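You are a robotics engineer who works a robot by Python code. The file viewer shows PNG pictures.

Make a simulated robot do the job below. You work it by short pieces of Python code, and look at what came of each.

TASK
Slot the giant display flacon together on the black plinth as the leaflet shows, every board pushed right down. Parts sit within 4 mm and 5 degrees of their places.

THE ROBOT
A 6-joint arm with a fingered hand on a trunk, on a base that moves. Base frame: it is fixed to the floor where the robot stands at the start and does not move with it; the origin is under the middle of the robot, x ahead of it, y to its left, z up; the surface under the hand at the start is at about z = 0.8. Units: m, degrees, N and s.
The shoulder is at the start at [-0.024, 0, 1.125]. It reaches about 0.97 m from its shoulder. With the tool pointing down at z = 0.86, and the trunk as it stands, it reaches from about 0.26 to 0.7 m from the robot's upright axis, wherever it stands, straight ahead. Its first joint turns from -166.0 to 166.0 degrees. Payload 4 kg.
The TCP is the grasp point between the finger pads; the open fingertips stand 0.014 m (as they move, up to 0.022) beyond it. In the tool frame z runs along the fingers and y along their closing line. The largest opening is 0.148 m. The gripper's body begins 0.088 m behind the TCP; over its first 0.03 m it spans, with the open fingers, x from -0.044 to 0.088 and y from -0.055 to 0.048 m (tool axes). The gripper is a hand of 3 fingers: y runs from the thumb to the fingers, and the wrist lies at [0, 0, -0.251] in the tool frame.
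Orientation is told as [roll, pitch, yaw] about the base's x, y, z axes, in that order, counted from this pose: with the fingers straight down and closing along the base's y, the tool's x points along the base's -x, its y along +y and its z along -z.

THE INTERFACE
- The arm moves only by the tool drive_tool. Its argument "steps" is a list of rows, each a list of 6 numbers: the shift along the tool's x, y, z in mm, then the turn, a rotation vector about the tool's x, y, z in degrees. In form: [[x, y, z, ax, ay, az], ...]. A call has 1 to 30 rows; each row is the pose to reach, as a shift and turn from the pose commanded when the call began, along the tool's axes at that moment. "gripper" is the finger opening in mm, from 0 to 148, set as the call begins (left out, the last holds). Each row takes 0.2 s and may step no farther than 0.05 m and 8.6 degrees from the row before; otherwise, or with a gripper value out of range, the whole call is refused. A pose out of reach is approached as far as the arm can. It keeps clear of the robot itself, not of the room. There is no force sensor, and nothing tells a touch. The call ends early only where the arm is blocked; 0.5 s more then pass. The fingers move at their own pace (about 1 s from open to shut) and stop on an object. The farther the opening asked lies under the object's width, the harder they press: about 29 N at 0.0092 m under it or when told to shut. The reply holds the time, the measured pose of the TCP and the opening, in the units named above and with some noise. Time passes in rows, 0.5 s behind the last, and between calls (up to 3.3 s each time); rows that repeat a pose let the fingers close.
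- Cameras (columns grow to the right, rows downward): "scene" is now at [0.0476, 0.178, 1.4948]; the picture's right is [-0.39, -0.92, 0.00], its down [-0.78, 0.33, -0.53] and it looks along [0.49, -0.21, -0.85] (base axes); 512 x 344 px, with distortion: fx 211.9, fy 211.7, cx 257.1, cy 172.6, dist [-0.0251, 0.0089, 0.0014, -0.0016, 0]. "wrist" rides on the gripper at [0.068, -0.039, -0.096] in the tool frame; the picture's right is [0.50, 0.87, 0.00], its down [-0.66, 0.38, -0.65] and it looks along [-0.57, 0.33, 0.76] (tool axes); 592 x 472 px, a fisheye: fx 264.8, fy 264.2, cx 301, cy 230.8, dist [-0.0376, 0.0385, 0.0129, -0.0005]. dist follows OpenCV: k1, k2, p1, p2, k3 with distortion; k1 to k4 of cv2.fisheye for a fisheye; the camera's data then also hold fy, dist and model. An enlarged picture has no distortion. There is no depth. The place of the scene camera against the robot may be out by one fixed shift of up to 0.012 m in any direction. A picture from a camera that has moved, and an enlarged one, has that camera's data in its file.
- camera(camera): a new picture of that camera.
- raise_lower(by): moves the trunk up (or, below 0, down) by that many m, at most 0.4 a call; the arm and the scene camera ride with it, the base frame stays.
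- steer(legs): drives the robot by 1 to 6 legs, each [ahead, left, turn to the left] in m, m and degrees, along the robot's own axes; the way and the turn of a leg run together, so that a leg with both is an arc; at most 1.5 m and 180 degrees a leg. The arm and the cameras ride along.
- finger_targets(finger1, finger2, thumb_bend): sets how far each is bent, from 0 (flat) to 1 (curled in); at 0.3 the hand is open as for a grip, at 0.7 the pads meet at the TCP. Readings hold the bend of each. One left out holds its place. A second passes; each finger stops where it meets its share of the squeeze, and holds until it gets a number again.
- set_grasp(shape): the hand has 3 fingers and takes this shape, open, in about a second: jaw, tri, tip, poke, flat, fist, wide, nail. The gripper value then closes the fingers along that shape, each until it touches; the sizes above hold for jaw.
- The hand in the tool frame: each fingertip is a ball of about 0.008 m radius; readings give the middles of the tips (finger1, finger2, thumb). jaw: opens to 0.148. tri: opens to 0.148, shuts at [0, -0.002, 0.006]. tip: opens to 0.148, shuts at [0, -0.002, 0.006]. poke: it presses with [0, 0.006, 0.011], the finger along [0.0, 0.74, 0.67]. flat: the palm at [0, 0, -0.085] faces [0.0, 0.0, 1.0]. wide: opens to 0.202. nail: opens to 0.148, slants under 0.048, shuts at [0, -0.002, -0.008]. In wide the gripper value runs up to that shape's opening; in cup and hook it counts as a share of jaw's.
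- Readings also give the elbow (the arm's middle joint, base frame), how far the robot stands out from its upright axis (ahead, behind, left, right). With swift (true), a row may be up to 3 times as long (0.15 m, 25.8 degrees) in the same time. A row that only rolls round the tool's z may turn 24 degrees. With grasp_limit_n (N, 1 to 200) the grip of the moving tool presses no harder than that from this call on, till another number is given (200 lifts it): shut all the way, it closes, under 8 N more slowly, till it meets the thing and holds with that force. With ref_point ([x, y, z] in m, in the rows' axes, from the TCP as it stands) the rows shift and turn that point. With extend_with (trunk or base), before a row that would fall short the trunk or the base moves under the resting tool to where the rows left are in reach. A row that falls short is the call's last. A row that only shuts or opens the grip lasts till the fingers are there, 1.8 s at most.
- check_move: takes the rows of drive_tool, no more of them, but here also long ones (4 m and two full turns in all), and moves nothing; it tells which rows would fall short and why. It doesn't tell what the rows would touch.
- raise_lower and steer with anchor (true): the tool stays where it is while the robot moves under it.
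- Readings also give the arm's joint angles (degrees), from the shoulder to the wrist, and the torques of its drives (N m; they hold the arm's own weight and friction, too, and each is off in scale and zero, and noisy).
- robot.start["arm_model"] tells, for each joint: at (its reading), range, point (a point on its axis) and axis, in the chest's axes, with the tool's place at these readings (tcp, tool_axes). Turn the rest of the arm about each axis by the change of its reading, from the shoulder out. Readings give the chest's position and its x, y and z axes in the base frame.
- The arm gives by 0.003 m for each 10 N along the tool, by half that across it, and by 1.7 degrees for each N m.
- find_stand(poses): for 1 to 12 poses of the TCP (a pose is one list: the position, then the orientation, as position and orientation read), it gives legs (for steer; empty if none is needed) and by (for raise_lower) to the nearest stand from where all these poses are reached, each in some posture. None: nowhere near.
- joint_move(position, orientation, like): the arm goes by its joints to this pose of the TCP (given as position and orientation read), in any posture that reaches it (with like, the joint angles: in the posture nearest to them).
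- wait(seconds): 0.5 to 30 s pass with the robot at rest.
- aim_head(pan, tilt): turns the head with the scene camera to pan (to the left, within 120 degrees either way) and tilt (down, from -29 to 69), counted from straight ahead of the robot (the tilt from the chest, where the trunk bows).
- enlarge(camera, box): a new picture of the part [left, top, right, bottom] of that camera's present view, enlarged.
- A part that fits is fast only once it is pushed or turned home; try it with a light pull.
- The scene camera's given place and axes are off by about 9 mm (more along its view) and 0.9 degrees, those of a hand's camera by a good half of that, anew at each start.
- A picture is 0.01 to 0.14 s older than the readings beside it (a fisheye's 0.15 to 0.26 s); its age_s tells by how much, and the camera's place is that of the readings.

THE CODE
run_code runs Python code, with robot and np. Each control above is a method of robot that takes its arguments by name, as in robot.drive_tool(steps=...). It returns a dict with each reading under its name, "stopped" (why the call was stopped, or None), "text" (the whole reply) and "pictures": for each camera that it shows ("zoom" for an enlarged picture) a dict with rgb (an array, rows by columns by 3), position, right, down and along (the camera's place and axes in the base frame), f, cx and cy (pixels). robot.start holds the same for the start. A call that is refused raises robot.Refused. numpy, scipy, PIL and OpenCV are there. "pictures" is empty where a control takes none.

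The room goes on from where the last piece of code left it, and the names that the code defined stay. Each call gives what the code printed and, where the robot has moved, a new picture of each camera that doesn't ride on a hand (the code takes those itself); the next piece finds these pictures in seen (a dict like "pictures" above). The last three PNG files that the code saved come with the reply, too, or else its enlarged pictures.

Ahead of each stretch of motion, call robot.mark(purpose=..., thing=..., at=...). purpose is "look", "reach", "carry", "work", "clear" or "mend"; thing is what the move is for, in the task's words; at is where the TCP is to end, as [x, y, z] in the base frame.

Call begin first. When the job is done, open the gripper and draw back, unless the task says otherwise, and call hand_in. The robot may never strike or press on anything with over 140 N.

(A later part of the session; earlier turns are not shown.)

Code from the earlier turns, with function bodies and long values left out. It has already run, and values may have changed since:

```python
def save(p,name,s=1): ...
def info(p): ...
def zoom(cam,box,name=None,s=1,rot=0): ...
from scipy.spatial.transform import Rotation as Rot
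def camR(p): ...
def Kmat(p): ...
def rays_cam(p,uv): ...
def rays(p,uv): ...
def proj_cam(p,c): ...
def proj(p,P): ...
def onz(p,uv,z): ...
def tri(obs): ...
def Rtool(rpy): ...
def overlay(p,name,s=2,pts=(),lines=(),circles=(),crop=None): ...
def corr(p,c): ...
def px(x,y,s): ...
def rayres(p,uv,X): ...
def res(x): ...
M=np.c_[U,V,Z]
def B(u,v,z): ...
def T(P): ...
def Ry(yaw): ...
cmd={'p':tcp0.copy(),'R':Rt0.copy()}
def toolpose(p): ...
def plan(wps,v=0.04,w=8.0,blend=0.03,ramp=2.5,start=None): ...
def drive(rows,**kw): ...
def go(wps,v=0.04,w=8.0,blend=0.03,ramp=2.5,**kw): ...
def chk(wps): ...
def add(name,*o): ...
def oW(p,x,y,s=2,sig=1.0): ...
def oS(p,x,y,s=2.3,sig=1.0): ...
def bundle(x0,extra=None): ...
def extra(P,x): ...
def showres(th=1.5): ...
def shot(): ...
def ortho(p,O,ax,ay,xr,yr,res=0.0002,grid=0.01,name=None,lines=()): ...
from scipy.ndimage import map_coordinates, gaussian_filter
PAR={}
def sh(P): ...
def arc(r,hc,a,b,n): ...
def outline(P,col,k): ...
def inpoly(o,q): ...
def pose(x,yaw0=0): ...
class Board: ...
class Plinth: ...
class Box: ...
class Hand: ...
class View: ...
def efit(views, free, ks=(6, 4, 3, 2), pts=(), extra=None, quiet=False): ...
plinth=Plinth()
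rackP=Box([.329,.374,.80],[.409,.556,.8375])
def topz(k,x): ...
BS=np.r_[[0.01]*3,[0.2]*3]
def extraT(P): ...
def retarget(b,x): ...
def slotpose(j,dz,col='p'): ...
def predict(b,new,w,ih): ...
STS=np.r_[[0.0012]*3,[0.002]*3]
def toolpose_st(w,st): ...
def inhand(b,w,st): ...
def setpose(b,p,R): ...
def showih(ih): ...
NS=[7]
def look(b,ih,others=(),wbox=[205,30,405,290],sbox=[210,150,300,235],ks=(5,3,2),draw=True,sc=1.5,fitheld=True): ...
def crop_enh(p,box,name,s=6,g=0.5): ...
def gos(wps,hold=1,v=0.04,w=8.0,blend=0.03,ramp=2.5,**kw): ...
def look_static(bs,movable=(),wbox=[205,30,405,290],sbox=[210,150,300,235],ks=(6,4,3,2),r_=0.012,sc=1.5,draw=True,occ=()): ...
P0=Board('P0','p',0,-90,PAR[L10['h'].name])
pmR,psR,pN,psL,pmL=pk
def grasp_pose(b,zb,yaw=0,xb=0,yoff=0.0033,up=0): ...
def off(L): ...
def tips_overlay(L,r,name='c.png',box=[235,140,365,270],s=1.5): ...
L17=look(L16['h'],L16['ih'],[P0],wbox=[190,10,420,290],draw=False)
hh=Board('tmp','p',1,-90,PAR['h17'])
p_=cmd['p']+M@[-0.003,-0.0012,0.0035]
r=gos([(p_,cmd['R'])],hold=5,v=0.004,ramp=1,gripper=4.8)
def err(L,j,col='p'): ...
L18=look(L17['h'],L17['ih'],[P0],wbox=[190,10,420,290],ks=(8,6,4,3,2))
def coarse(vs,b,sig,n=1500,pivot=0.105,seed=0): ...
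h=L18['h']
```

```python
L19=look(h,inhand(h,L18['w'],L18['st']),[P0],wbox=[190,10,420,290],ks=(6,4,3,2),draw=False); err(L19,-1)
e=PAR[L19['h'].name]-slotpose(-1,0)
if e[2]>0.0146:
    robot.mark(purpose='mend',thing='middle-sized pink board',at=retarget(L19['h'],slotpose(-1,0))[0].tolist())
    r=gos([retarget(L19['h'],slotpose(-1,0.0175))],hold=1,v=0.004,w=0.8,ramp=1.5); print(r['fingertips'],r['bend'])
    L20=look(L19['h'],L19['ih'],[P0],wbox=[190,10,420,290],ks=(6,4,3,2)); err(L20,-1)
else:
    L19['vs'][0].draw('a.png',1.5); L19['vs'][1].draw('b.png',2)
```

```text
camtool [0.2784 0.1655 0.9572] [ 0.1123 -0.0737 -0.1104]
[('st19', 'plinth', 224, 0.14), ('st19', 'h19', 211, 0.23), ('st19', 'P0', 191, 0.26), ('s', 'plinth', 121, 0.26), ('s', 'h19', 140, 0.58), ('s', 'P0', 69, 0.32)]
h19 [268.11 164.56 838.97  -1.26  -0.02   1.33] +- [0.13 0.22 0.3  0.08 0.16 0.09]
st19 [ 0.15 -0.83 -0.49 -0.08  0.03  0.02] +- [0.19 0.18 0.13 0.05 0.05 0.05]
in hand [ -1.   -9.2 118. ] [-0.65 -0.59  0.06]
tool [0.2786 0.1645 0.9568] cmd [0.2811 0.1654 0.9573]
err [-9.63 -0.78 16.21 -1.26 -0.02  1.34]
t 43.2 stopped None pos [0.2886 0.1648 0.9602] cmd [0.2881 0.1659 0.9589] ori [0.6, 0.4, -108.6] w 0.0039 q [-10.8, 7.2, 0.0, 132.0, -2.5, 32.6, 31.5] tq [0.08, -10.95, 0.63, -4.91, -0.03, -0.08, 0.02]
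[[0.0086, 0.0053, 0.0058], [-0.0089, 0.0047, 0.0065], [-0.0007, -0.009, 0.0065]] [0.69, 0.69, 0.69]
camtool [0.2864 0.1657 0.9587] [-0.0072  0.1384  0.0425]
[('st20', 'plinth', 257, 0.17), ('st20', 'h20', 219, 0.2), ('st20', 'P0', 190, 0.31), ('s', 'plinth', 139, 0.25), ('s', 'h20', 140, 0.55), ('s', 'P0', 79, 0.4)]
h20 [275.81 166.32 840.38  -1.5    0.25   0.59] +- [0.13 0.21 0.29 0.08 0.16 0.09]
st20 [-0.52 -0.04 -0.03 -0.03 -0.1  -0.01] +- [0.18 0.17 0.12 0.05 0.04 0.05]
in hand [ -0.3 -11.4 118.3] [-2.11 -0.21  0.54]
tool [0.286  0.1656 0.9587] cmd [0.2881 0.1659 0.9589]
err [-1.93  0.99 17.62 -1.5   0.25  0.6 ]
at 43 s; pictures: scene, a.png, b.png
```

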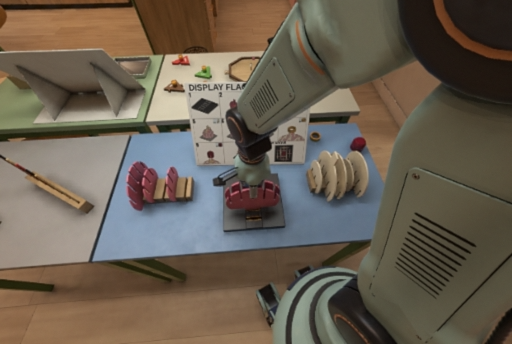

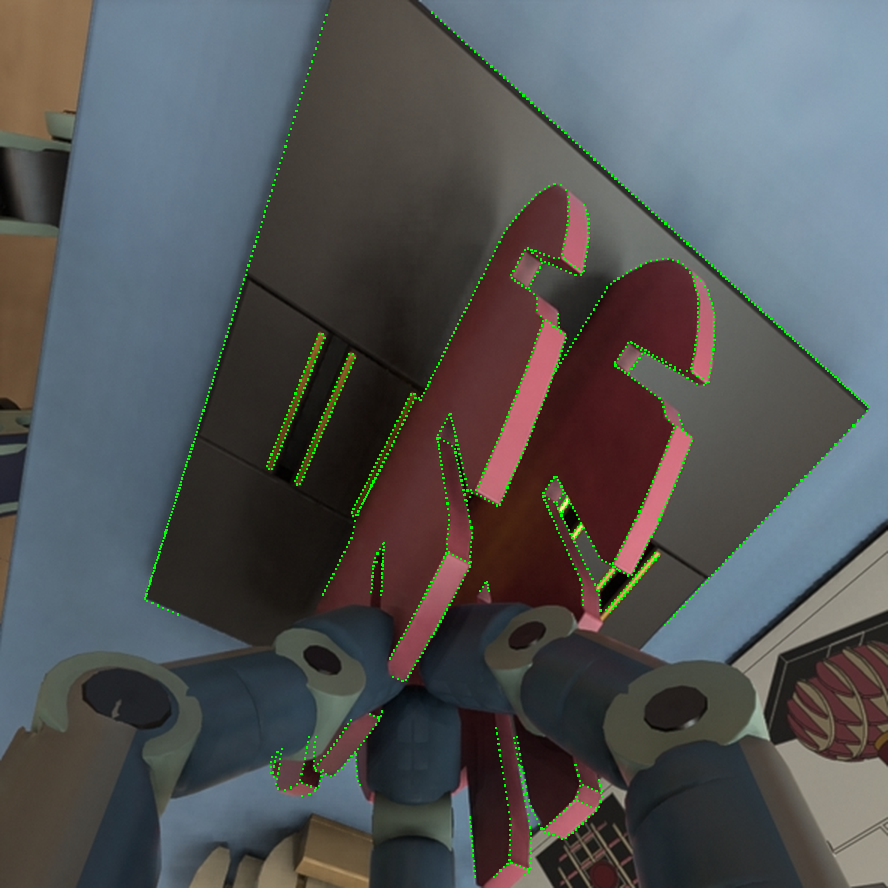

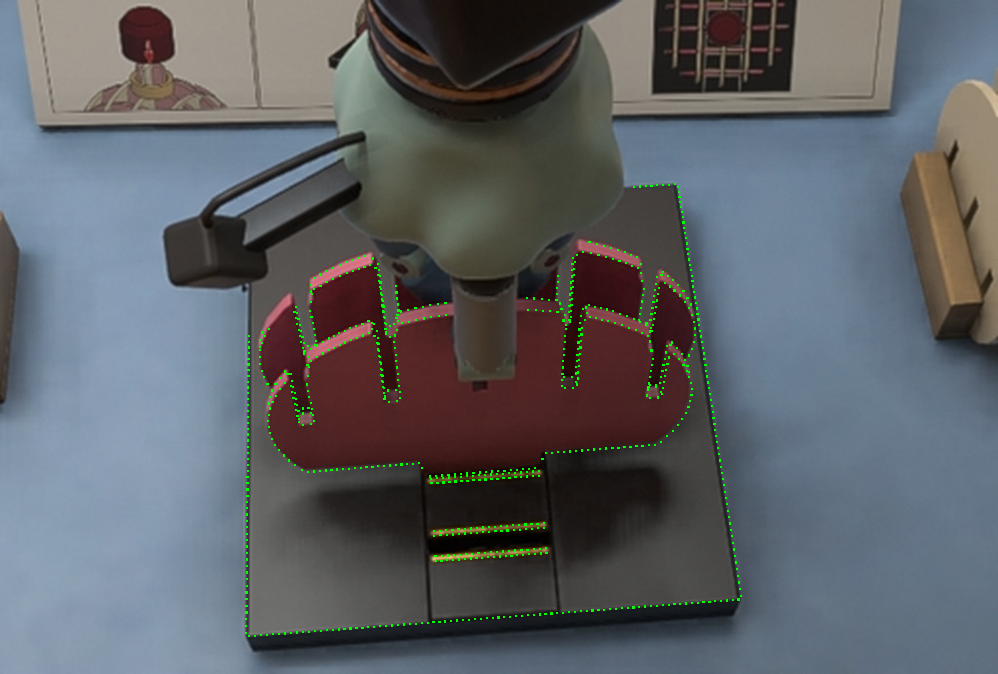

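```python
robot.mark(purpose='carry',thing='middle-sized pink board',at=retarget(L20['h'],slotpose(-1,0))[0].tolist())
base=cmd['p'].copy(); tq0=np.array(r['joint torques'])
r=gos([(base+M@[0.0022,-0.0008,-0.0005],cmd['R']),(base+M@[0.0022,-0.0008,-0.0075],cmd['R'])],v=0.0025,blend=0.001,ramp=1,hold=0)
print(np.array(r['joint torques'])-tq0,r['fingertips'])
L21=look(L20['h'],L20['ih'],[P0],wbox=[190,10,420,290],ks=(8,6,4,3,2)); err(L21,-1)
```

```text
t 44.7 stopped None pos [0.2899 0.1629 0.9505] cmd [0.2903 0.1651 0.9514] ori [0.6, 0.4, -108.6] w 0.0053 q [-10.5, 8.5, 0.0, 132.1, -2.6, 31.3, 31.2] tq [0.19, -11.07, 0.59, -4.25, 0.03, -0.14, 0.03]
[ 0.11 -0.12 -0.04  0.66  0.06 -0.06  0.01] [[0.0086, 0.0053, 0.0058], [-0.0089, 0.0047, 0.0065], [-0.0008, -0.0113, 0.0059]]
camtool [0.2883 0.1659 0.9501] [0.0296 0.0732 0.0252]
[('st21', 'plinth', 260, 0.15), ('st21', 'h21', 202, 0.18), ('st21', 'P0', 204, 0.32), ('s', 'plinth', 137, 0.26), ('s', 'h21', 135, 0.39), ('s', 'P0', 81, 0.3)]
h21 [277.94 165.54 832.68  -1.14   0.31   0.68] +- [0.14 0.21 0.3  0.08 0.15 0.08]
st21 [-0.27 -1.11  0.81 -0.09  0.03 -0.  ] +- [0.16 0.16 0.11 0.05 0.04 0.04]
in hand [ -0.1 -11.1 118.3] [-1.68 -0.13  0.64]
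tool [0.288  0.1647 0.951 ] cmd [0.2903 0.1651 0.9514]
err [ 0.21  0.2   9.93 -1.14  0.31  0.69]
at 45 s; pictures: scene, a.png, b.png
```

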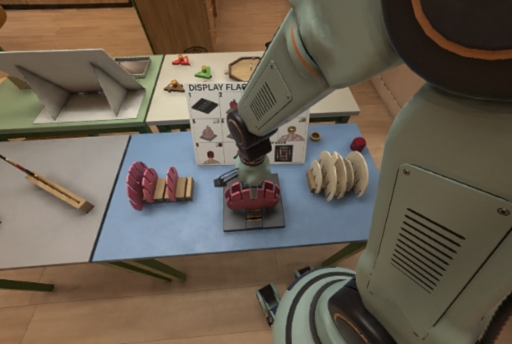

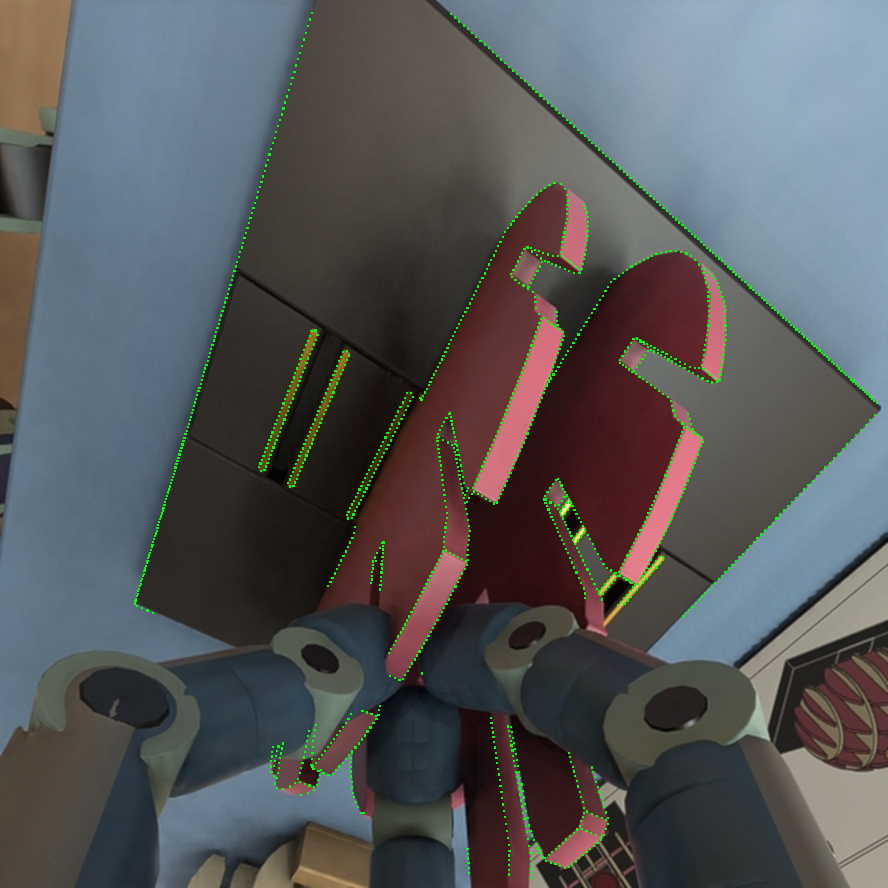

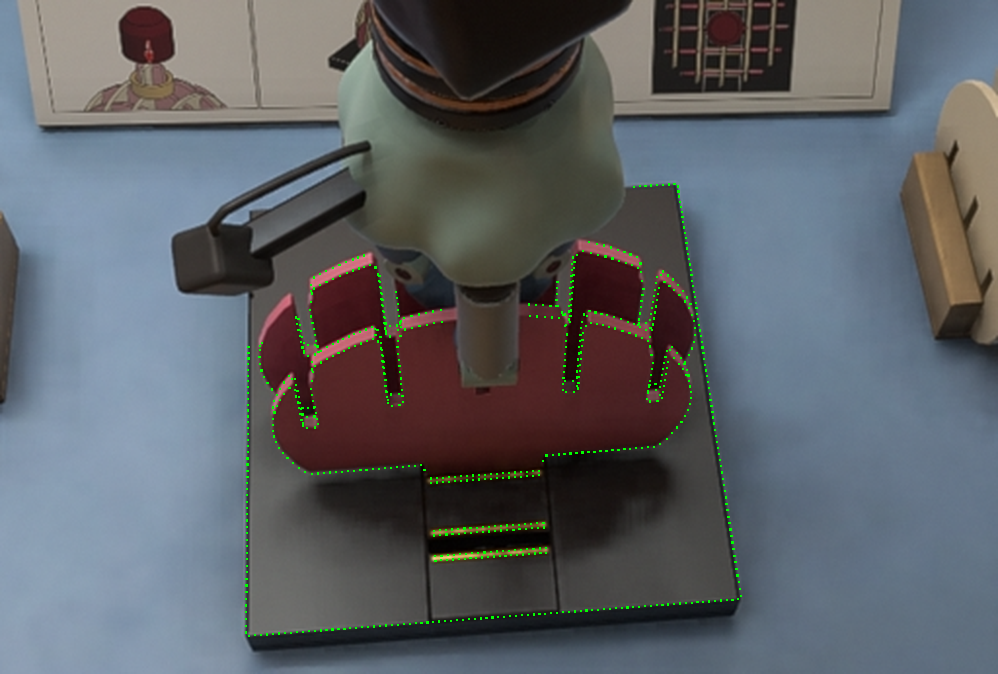

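```python
base=cmd['p'].copy(); tq0=np.array(r['joint torques'])
robot.mark(purpose='work',thing='middle-sized pink board',at=(base+M@[-0.0022,0,-0.013]).tolist())
r=gos([(base+M@[-0.0022,0,-0.013],cmd['R'])],v=0.004,ramp=1,hold=0); print(np.array(r['joint torques'])-tq0,r['fingertips'])
robot.mark(purpose='clear',thing='middle-sized pink board',at=(base+M@[-0.0064,0,0.05]).tolist())
r=gos([(base+M@[-0.0064,0,-0.021],cmd['R'])],v=0.003,ramp=1,hold=0,gripper=15); print(np.array(r['joint torques'])-tq0,r['fingertips'])
Pm1=Board('Pm1','p',1,-90,slotpose(-1,0))
L22=look_static([plinth,P0,Pm1],[Pm1],wbox=[190,10,420,290],r_=0.0155,ks=(8,6,4,3,2)); showih(inhand(Pm1,L22['w'],L22['st']))
```

```text
t 46.1 stopped None pos [0.2868 0.1648 0.9381] cmd [0.2881 0.1651 0.9384] ori [0.6, 0.4, -108.6] w 0.0032 q [-10.6, 10.3, 0.0, 132.9, -2.8, 28.7, 31.6] tq [0.34, -11.59, 0.32, -4.14, 0.07, -0.04, 0.02]
[ 0.15 -0.52 -0.27  0.11  0.04  0.1  -0.01] [[0.0086, 0.0053, 0.0058], [-0.0089, 0.0047, 0.0065], [-0.0001, -0.0097, 0.0056]]
t 47.4 stopped None pos [0.283  0.1633 0.9293] cmd [0.2839 0.1651 0.9304] ori [0.5, 0.4, -108.6] w 0.0156 q [-10.9, 10.9, 0.0, 133.8, -3.0, 27.2, 32.1] tq [-0.08, -10.72, 0.59, -3.59, 0.13, -0.09, 0.02]
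[-0.27  0.35  0.    0.66  0.1   0.05 -0.01] [[0.0129, 0.008, 0.0055], [-0.0134, 0.0074, 0.0064], [-0.0004, -0.0163, 0.0062]]
camtool [0.282  0.1644 0.9297] [ 0.0342  0.0436 -0.097 ]
[('st22', 'plinth', 233, 0.21), ('st22', 'P0', 204, 0.35), ('st22', 'Pm1', 102, 0.93), ('s', 'plinth', 141, 0.24), ('s', 'P0', 42, 0.42), ('s', 'Pm1', 95, 0.93)]
st22 [-0.56  0.41 -0.26 -0.08  0.05  0.09] +- [0.17 0.15 0.13 0.05 0.05 0.05]
Pm1 [277.4  166.37 818.2   -0.2    0.85  -0.2 ] +- [0.36 0.37 0.75 0.22 0.29 0.14]
tool [0.2815 0.1648 0.9295] cmd [0.2839 0.1651 0.9304]
in hand [  0.7  -5.1 111.3] [-0.73  0.38 -0.21]
at 48 s; pictures: scene, a.png, b.png
```

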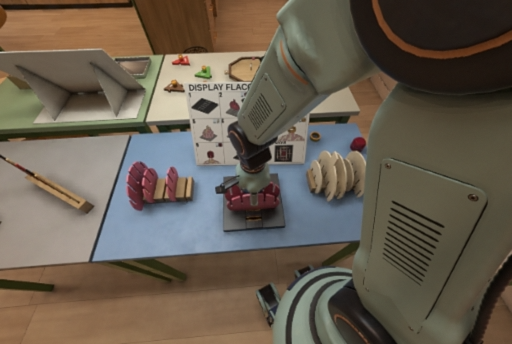

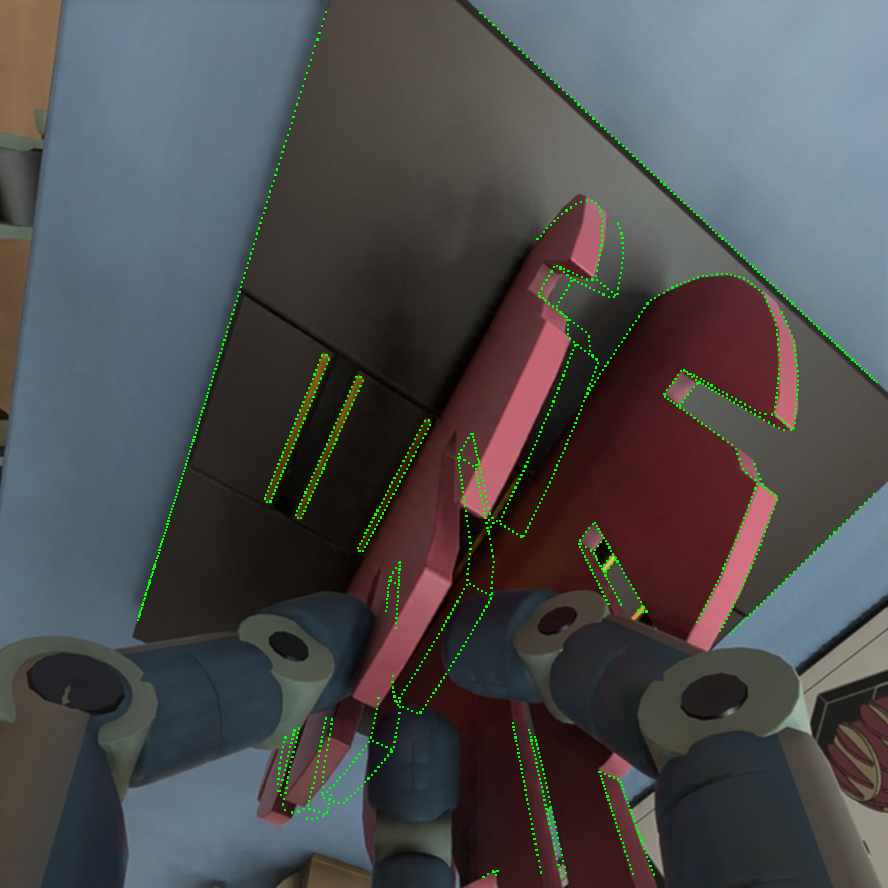

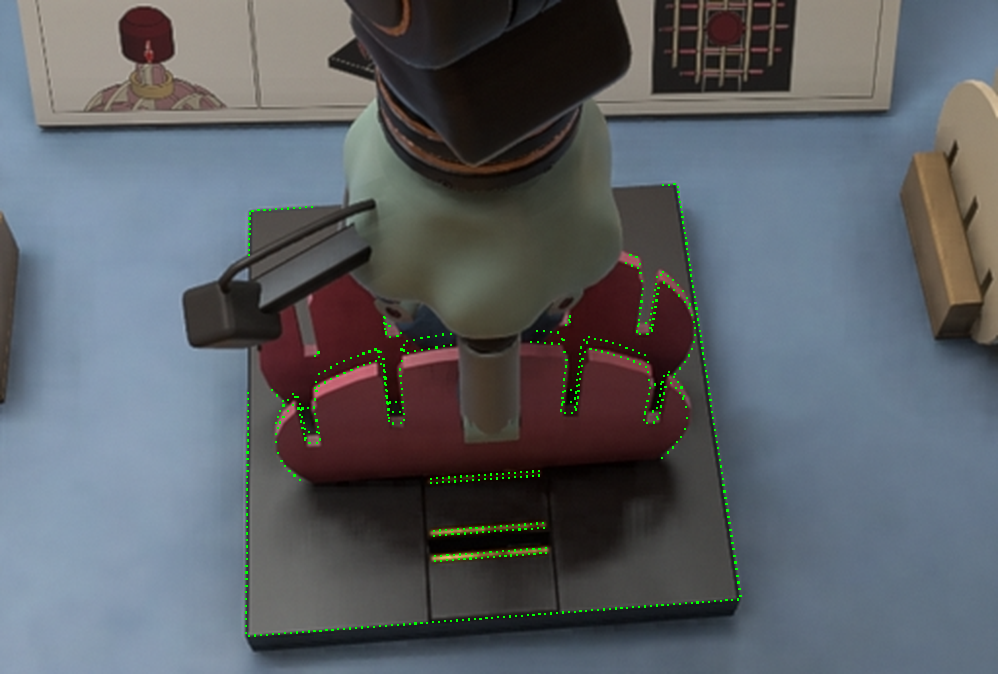

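```python
PAR['Pm1']=np.array(slotpose(-1,0)); PAR['Pm1'][3]=np.radians(3.5)
coarse(L22['vs'],Pm1,[0.5,0.5,0.5,1.5,0.3,0.7],pivot=0)
efit(L22['vs'],{'Pm1':(None,BS),L22['st']:(0,STS)},ks=(5,3,2)); showih(inhand(Pm1,L22['w'],L22['st']))
L22['vs'][0].draw('a.png',1.5); tips_overlay(L22,r)
```

```text
[('st22', 'plinth', 256, 0.18), ('st22', 'P0', 224, 0.33), ('st22', 'Pm1', 224, 0.19), ('s', 'plinth', 141, 0.24), ('s', 'P0', 43, 0.42), ('s', 'Pm1', 120, 0.32)]
Pm1 [277.26 165.   823.06   3.7   -0.04  -0.1 ] +- [0.13 0.21 0.27 0.07 0.15 0.07]
st22 [-0.54  0.37 -0.2  -0.08  0.06  0.12] +- [0.16 0.15 0.12 0.05 0.05 0.05]
in hand [ -0.6  -5.3 106.5] [ 3.17 -0.52 -0.12]
at 48 s; pictures: a.png, c.png
```

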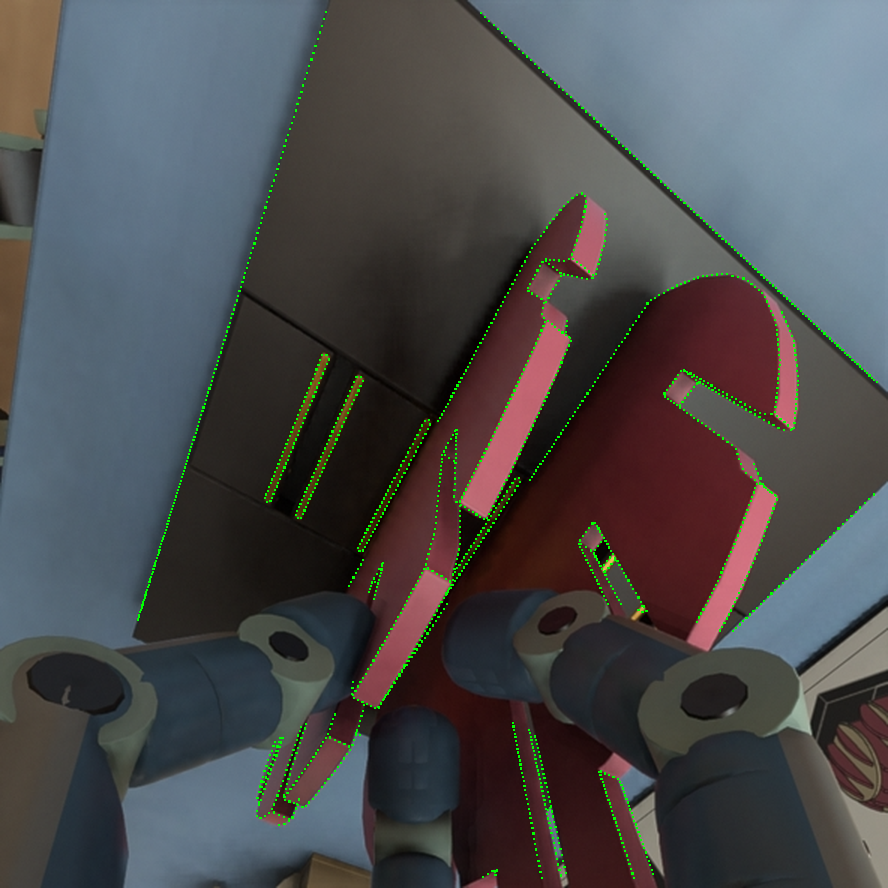

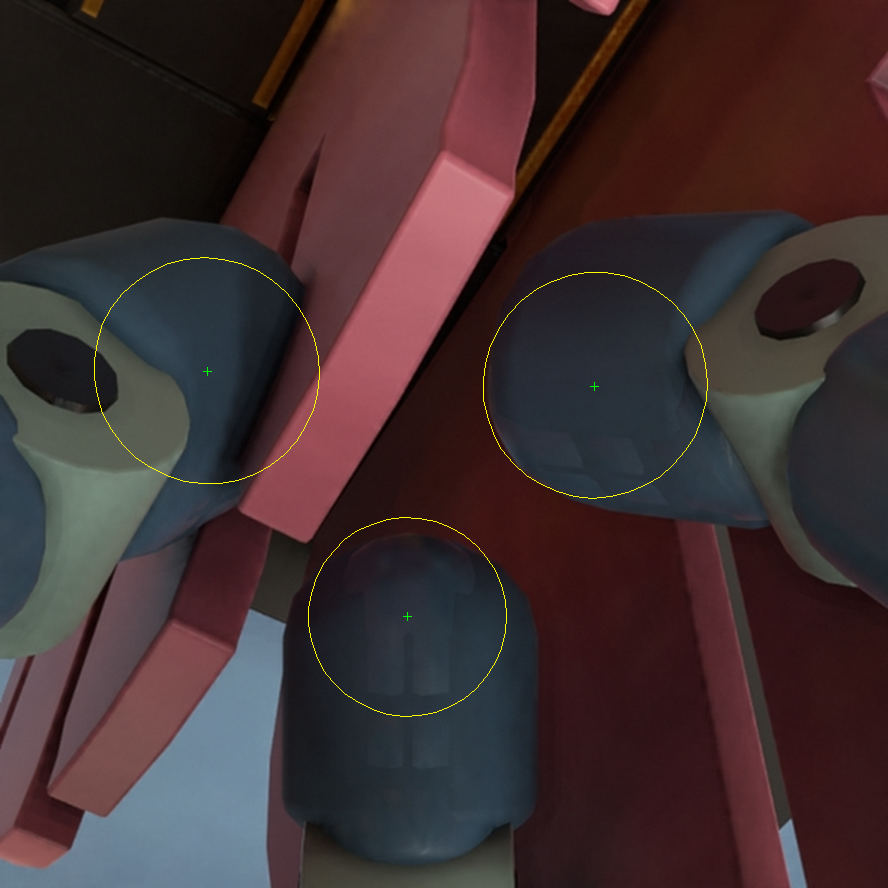

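```python
robot.mark(purpose='mend',thing='middle-sized pink board',at=(cmd['p']+M@[-0.003,0,-0.004]).tolist())
r=gos([(cmd['p']+M@[-0.003,0,-0.004],cmd['R'])],v=0.002,ramp=1,hold=1,gripper=26); print(r['fingertips'])
def look_lean(bs,b,r_,**kw):
    n=NS[0]; NS[0]+=1; st='st%d'%n
    w=shot(); z=zoom('wrist',kw.get('wbox',[190,10,420,290])); sb=kw.get('sbox',[210,150,300,235]); H=Hand(*toolpose(w),r_)
    vs=[View(z,'w',st,bs,[H])]+([View(zoom('scene',sb),'s',None,bs,[H])] if sb else [])
    efit([View(z,'w',st,[x for x in bs if x is not b],[H,b])],{st:(0,STS)},ks=(8,5,3),quiet=True)
    coarse(vs,b,kw.get('sig',[0.5,0.5,0.5,2.5,0.3,0.7]),pivot=0,n=800)
    efit(vs,{b.name:(None,BS),st:(0,STS)},ks=(5,3,2)); showih(inhand(b,w,st)); print('tool',T(toolpose_st(w,st)[0]),'cmd',T(cmd['p']))
    vs[0].draw('a.png',1.5)
    return dict(w=w,st=st,vs=vs)
PAR['Pm1'][3]=0.01
L23=look_lean([plinth,P0,Pm1],Pm1,0.021)
```

```text
t 49.0 stopped None pos [0.281  0.1653 0.9267] cmd [0.2809 0.1651 0.9264] ori [0.6, 0.4, -108.6] w 0.0246 q [-11.3, 11.4, 0.0, 134.2, -3.3, 26.2, 32.8] tq [-0.07, -11.69, 0.66, -4.12, 0.03, 0.01, -0.01]
[[0.0177, 0.0113, 0.006], [-0.0182, 0.0097, 0.0062], [0.0003, -0.0217, 0.0061]]
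camtool [0.2802 0.1663 0.9255] [-0.093   0.0459  0.0473]
[('st23', 'plinth', 221, 0.13), ('st23', 'P0', 202, 0.36), ('st23', 'Pm1', 287, 0.21), ('s', 'plinth', 141, 0.24), ('s', 'P0', 32, 0.45), ('s', 'Pm1', 125, 0.33)]
Pm1 [277.65 164.96 822.88   0.02  -0.03  -0.05] +- [0.11 0.18 0.23 0.08 0.13 0.07]
st23 [-1.32 -1.29 -0.19 -0.01  0.02 -0.01] +- [0.17 0.15 0.12 0.05 0.05 0.05]
in hand [ -0.8  -2.3 102.4] [-0.59 -0.45 -0.11]
tool [0.2789 0.165  0.9253] cmd [0.2809 0.1651 0.9264]
at 49 s; pictures: scene, a.png
```

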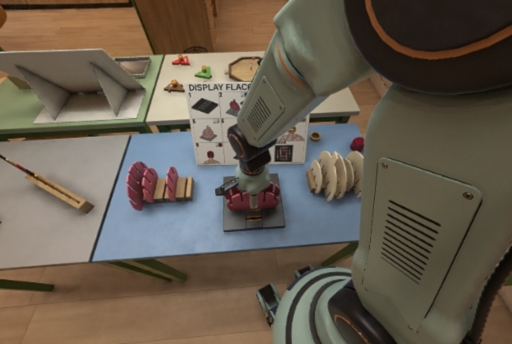

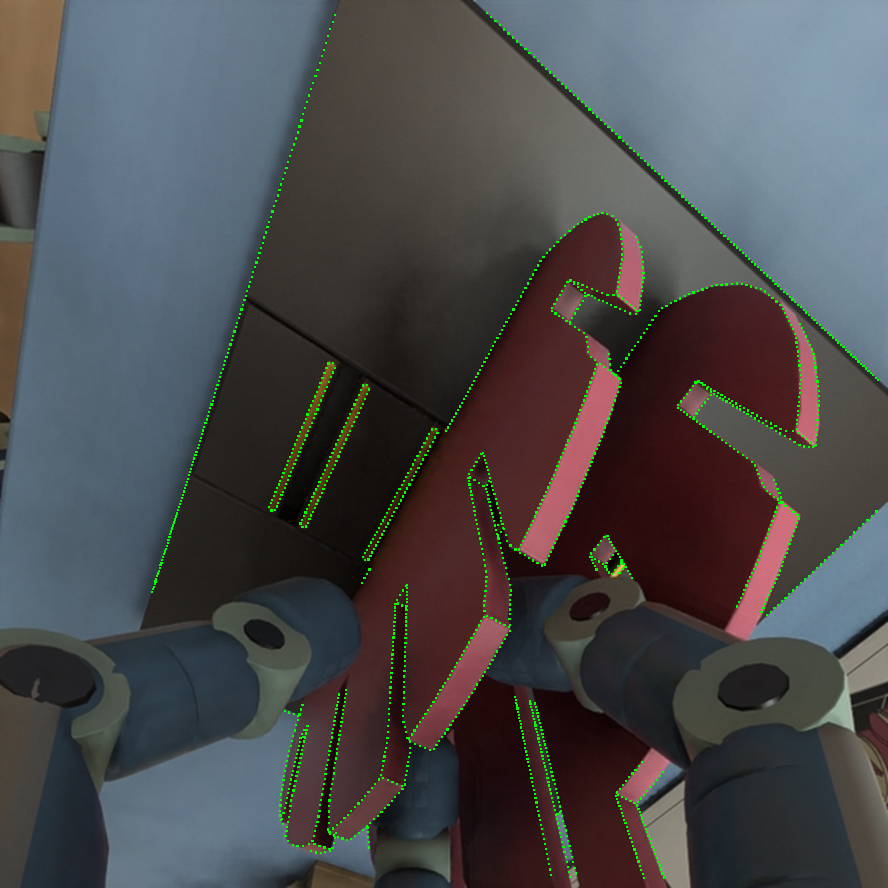

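```python
g=grasp_pose(pmL,0.108,xb=0.017,yoff=0.003)
c=cmd['p'].copy(); Rc=cmd['R'].copy()
chk([(c+[0,0,.085],Rc),(g[0],g[1]),(g[0]+[0,0,.13],g[1]),(B(.365,.30,1.06),Ry(80)),(B(.349,.182,.97),Ry(90)),(B(.345,.182,.93),Ry(90))])
robot.mark(purpose='reach',thing='middle-sized pink board',at=g[0].tolist())
r=gos([(c+M@[-0.001,0,0.088],Rc),(B(.37,.47,1.01),Ry(-8)),(g[0]+M@[0.001,0.003,0.038],g[1])],v=0.04,w=8,blend=0.025,ramp=3)
L24=look_static([psR,psL,pmL],[],wbox=[150,10,410,250],sbox=None,r_=0.021,occ=[rackP])
```

```text
every row is in reach
fingertips at the last pose, as now bent (base frame): [[0.369, 0.048, 0.923], [0.381, 0.082, 0.923], [0.405, 0.055, 0.923]]
t 53.2 stopped None pos [0.3892 0.5441 0.9726] cmd [0.39   0.5435 0.9723] ori [-0.1, 0.0, -18.7] w 0.0246 q [-35.4, 54.7, 0.0, 43.8, -4.6, 75.4, -35.0] tq [-1.3, -24.67, 0.74, -6.56, 0.11, -0.14, -0.02]
camtool [0.39   0.543  0.9717] [-0.0379  0.1693 -0.0431]
[('st24', 'psR', 201, 0.39), ('st24', 'psL', 119, 0.33), ('st24', 'pmL', 175, 0.25)]
st24 [ 0.33  0.69 -0.4  -0.1  -0.01  0.07] +- [0.24 0.18 0.12 0.06 0.08 0.04]
tool [0.3903 0.5436 0.9712] cmd [0.39   0.5435 0.9723]
at 53 s; pictures: scene, a.png
```

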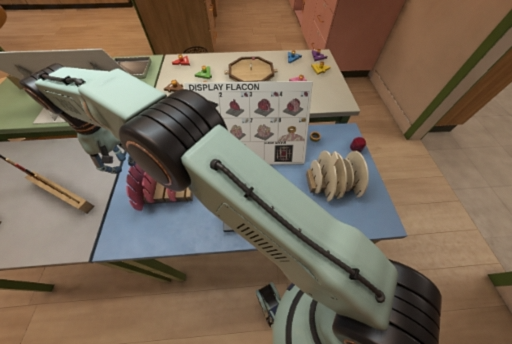

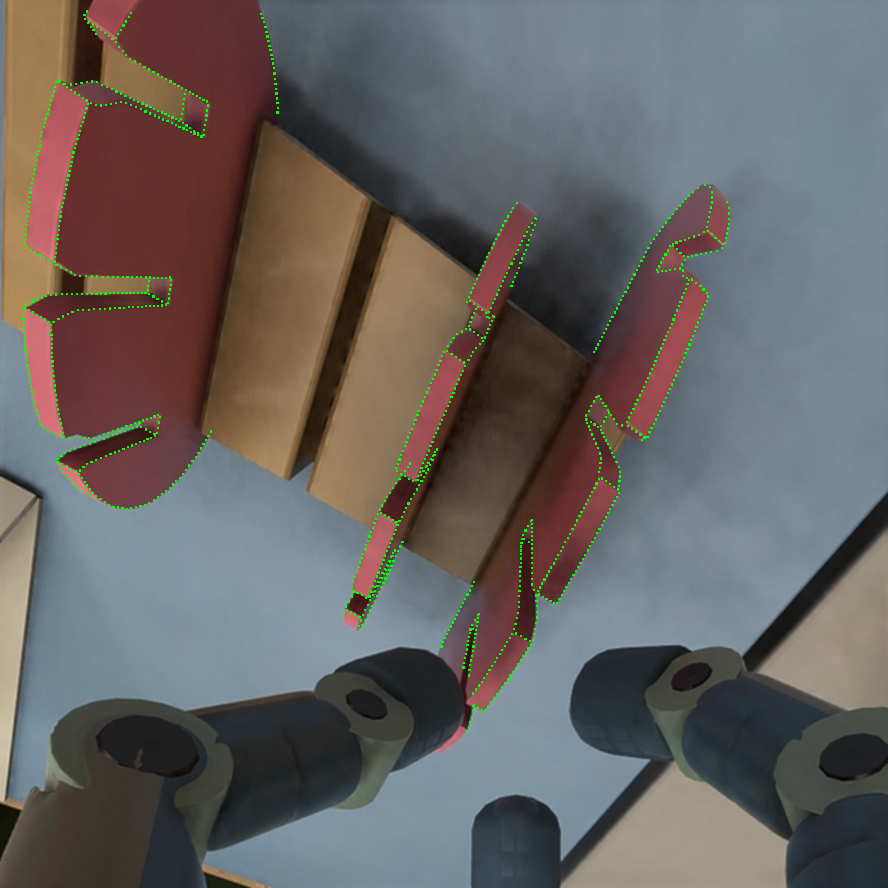

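```python
zoom('scene',[182,78,318,170],'b.png',2.4)
o=off(L24)+M@[0.001,0.001,0]
r=gos([(g[0]+o+M@[0,0.001,0.015],g[1]),(g[0]+o,g[1])],hold=0,v=0.015,blend=0.01,ramp=2)
r=drive([[0]*6],gripper=0,grasp_limit_n=14); print(r['fingertips'],r['bend'])
L25=look_static([psR,psL,pmL],[pmL],wbox=[170,0,420,290],sbox=None,r_=0.012,occ=[rackP],draw=False)
showih(inhand(pmL,L25['w'],L25['st'])); tips_overlay(L25,r)
```

```text
t 54.6 stopped None pos [0.3896 0.5415 0.9374] cmd [0.3897 0.5414 0.9353] ori [-0.1, 0.0, -18.7] w 0.0246 q [-35.0, 56.1, 0.0, 47.1, -4.7, 70.7, -35.0] tq [-1.48, -25.1, 0.65, -6.31, 0.06, -0.09, 0.01]
t 56.1 stopped None pos [0.3896 0.5413 0.9373] cmd [0.3897 0.5414 0.9353] ori [0.0, 0.0, -18.8] w 0.0045 q [-35.0, 56.1, 0.0, 47.1, -4.7, 70.7, -34.9] tq [-1.62, -25.06, 0.5, -7.0, 0.06, -0.03, 0.0]
[[0.0051, 0.0062, 0.0044], [-0.0048, 0.0049, 0.0038], [0.0006, -0.0091, 0.0061]] [0.7, 0.71, 0.69]
camtool [0.39   0.5395 0.936 ] [-0.1632  0.1612 -0.0134]
[('st25', 'psR', 101, 0.34), ('st25', 'psL', 121, 0.4), ('st25', 'pmL', 201, 0.18)]
st25 [ 0.5   1.56 -0.17 -0.08  0.05 -0.09] +- [0.27 0.18 0.34 0.07 0.1  0.06]
pmL [373.1  537.61 821.64  -0.43  -0.76  -0.13] +- [0.28 0.21 0.46 0.11 0.18 0.11]
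tool [0.3905 0.5408 0.9358] cmd [0.3897 0.5414 0.9353]
in hand [ 17.1  -2.7 114.2] [-0.15 -0.91  0.02]
at 56 s; pictures: scene, b.png, c.png
```

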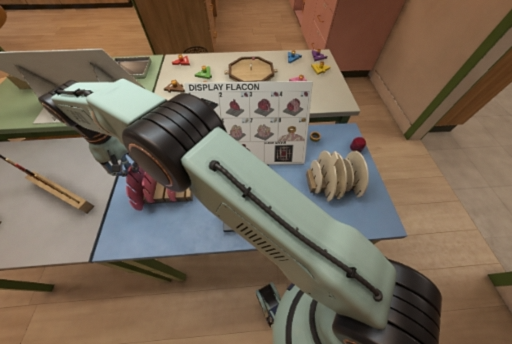

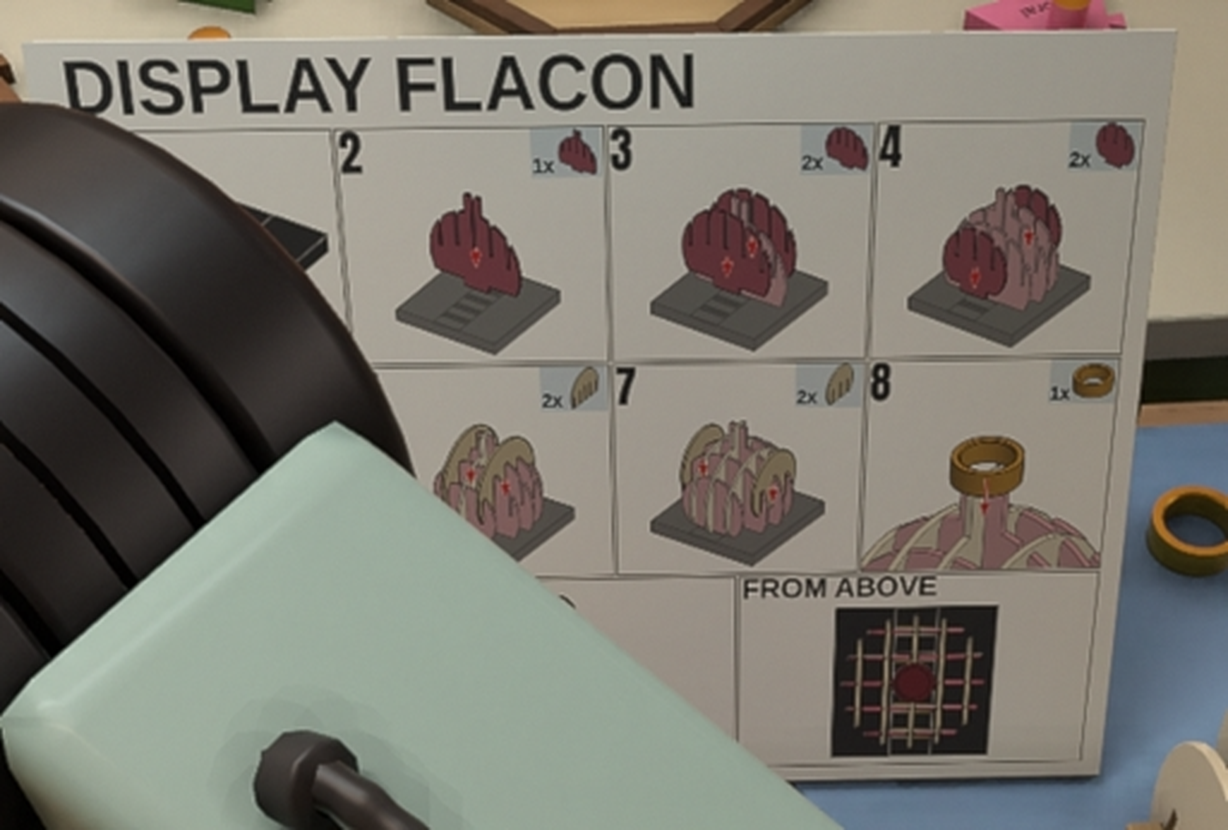

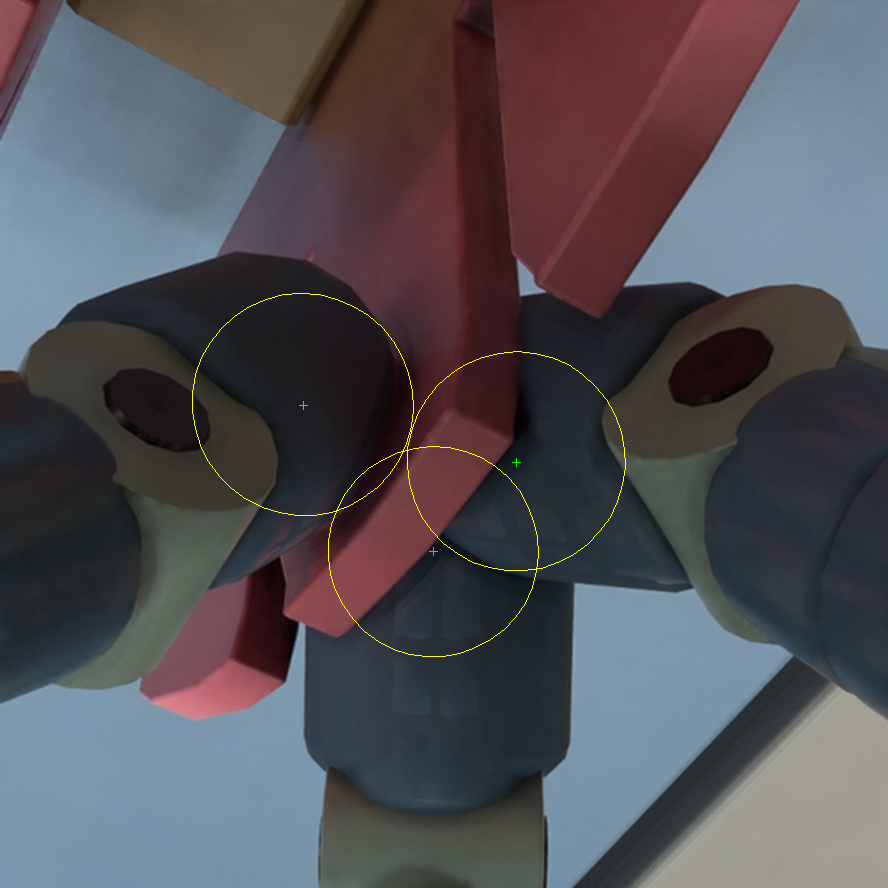

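```python
ih=inhand(pmL,L25['w'],L25['st'])
robot.mark(purpose='carry',thing='middle-sized pink board',at=B(.345,.182,.937).tolist())
c=T(cmd['p'])
r=gos([(B(c[0],c[1],1.07),Ry(0)),(B(.372,.32,1.06),Ry(82)),(B(.351,.1825,0.968),Ry(90))],hold=2,v=0.035,w=7.5,blend=0.035,ramp=4)
print(r['fingertips'],r['bend'])
def look(b,ih,others=(),wbox=[190,10,420,290],sbox=[210,150,300,235],ks=(5,3,2),draw=True,sc=1.5,sig=None,pivot=0.105,r_=0.011,occ=()):
    n=NS[0]; NS[0]+=1; st='st%d'%n
    w=shot(); z=zoom('wrist',wbox); zs=zoom('scene',sbox) if sbox else None
    h=Board('h%d'%n,b.col,b.k,b.yaw0,np.zeros(6)); tp,tR=toolpose(w); setpose(h,tp+tR@ih[0],tR@ih[1]); H=Hand(tp,tR,r_)
    efit([View(z,'w',st,[plinth]+list(others),[H,h])],{st:(0,STS)},ks=(10,6,3,2),quiet=True)
    tp,tR=toolpose_st(w,st); setpose(h,tp+tR@ih[0],tR@ih[1])
    vs=[View(z,'w',st,[plinth,h]+list(others),[H])]+([View(zs,'s',None,[plinth,h]+list(others),[H]+list(occ))] if zs else [])
    if sig: coarse(vs,h,sig,pivot=pivot,n=1000)
    efit(vs,{h.name:(None,BS),st:(0,STS)},ks=ks)
    ih2=inhand(h,w,st); showih(ih2); print('tool',T(toolpose_st(w,st)[0]),'cmd',T(cmd['p']))
    if draw:
        vs[0].draw('a.png',sc)
        if zs: vs[1].draw('b.png',sc*1.2)
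    return dict(w=w,st=st,h=h,ih=ih2,vs=vs)
hb=Board('hb','p',1,90,np.zeros(6))
L26=look(hb,ih,[P0,Pm1],sig=[1,1,2,4,2,2]); err(L26,1)
```

```text
t 61.3 stopped None pos [0.3501 0.183  0.9668] cmd [0.351  0.1825 0.968 ] ori [-0.1, -0.1, 71.4] w 0.0044 q [-8.6, 13.5, 0.0, 119.7, -1.8, 39.0, -151.5] tq [-0.09, -14.03, 0.72, -5.36, 0.0, -0.07, 0.0]
[[0.0056, 0.0054, 0.0041], [-0.0048, 0.0049, 0.0038], [0.0006, -0.0091, 0.0061]] [0.71, 0.71, 0.69]
camtool [0.3503 0.1818 0.9668] [-0.0911 -0.2447  0.1365]
[('st26', 'plinth', 198, 0.2), ('st26', 'h26', 227, 0.2), ('st26', 'P0', 197, 0.34), ('st26', 'Pm1', 124, 0.38), ('s', 'plinth', 151, 0.22), ('s', 'h26', 105, 0.43), ('s', 'P0', 170, 0.41), ('s', 'Pm1', 154, 0.32)]
h26 [344.71 167.87 851.93   3.51  -2.07   0.32] +- [0.12 0.2  0.26 0.08 0.14 0.09]
st26 [-1.69  0.72 -0.57 -0.02  0.05 -0.27] +- [0.2  0.17 0.11 0.05 0.05 0.05]
in hand [ 14.8   4.5 114.3] [ 3.73 -2.09  0.46]
tool [0.3488 0.1827 0.9663] cmd [0.351  0.1825 0.968 ]
err [-1.03  2.54 29.17  3.51 -2.07  0.33]
at 61 s; pictures: scene, a.png, b.png
```

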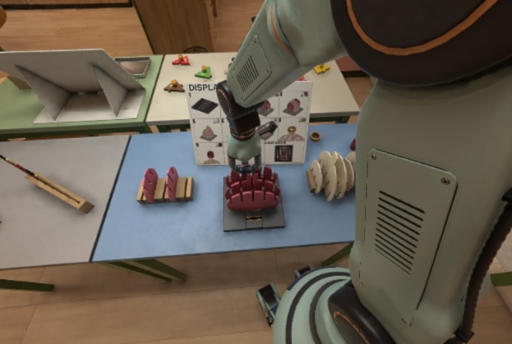

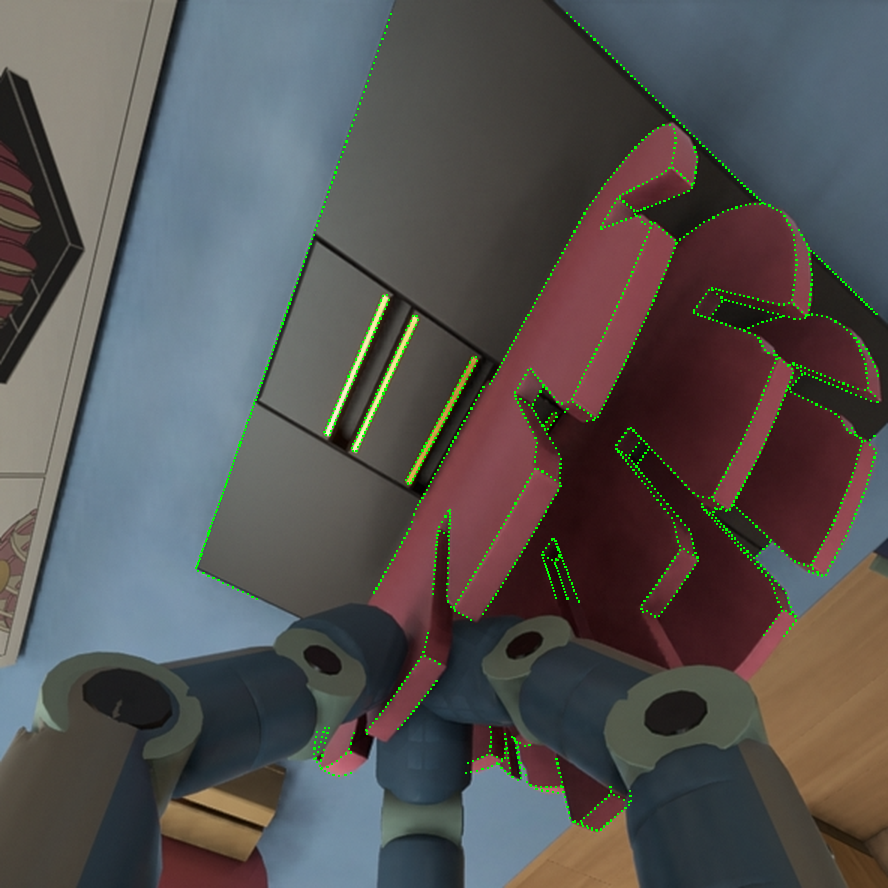

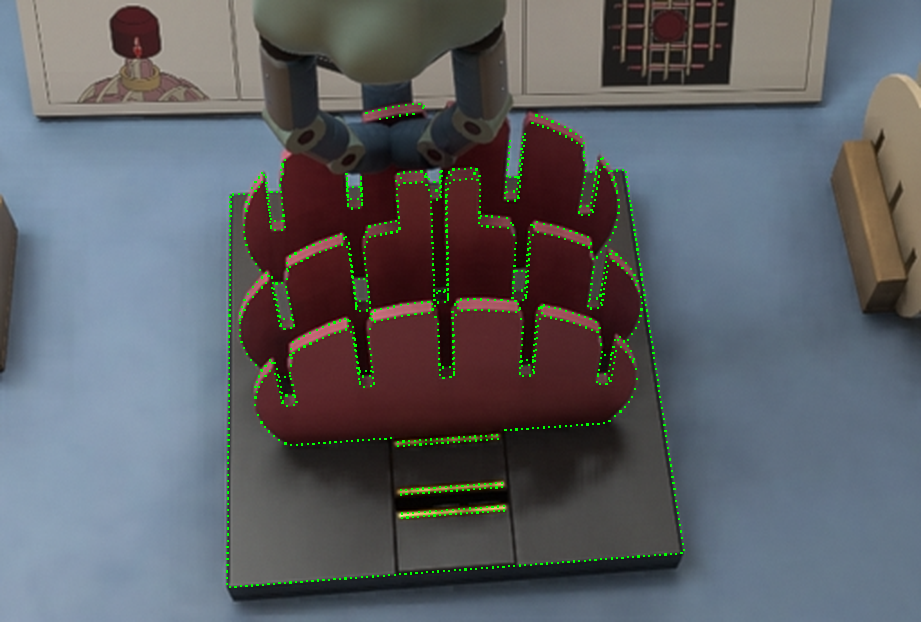

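```python
def tabtarget(h,j,dz,rx):
    x=np.array(slotpose(j,dz),float); x[3]=rx
    p,R=pose(x,h.yaw0); d=T(R@[0,0,-0.014]); x[:2]-=d[:2]; return x
def taberr(h,j):
    p,R=h.pose(PAR); e=T(p+R@[0,0,-0.014])-np.array(slotpose(j,0)[:3]); print('tab err',np.round(e*1000,2),np.round(np.degrees(PAR[h.name][3:]),2)); return e
r=gos([retarget(L26['h'],tabtarget(L26['h'],1,0.0175,np.radians(3.2)))],hold=2,v=0.008,w=1.2,ramp=1.5); print(r['fingertips'])
L27=look(L26['h'],L26['ih'],[P0,Pm1],draw=False); e=taberr(L27['h'],1)
```

```text
t 62.6 stopped None pos [0.3522 0.1847 0.9564] cmd [0.3523 0.1841 0.9558] ori [-0.5, 2.2, 71.1] w 0.0044 q [-10.0, 15.5, 0.0, 119.0, -5.5, 38.7, -146.8] tq [0.19, -14.96, 0.68, -4.75, 0.09, -0.08, 0.0]
[[0.0056, 0.0054, 0.0041], [-0.0048, 0.0049, 0.0038], [0.0006, -0.0091, 0.0061]]
camtool [0.3529 0.1842 0.9549] [-0.2521 -0.1282  0.0007]
[('st27', 'plinth', 190, 0.2), ('st27', 'h27', 222, 0.2), ('st27', 'P0', 205, 0.39), ('st27', 'Pm1', 114, 0.34), ('s', 'plinth', 153, 0.22), ('s', 'h27', 108, 0.3), ('s', 'P0', 171, 0.38), ('s', 'Pm1', 154, 0.34)]
h27 [346.65 164.85 841.38   3.27   0.14   0.18] +- [0.12 0.2  0.24 0.07 0.14 0.09]
st27 [-2.38  0.03  0.29 -0.05  0.08  0.03] +- [0.19 0.17 0.1  0.05 0.05 0.05]
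in hand [ 14.7   4.5 114.5] [ 3.71 -2.17  0.48]
tool [0.3503 0.1841 0.9552] cmd [0.3523 0.1841 0.9558]
tab err [ 0.11 -0.5   4.65] [3.27 0.14 0.18]
at 63 s; pictures: scene, 171_zoom.png, 172_zoom.png
```

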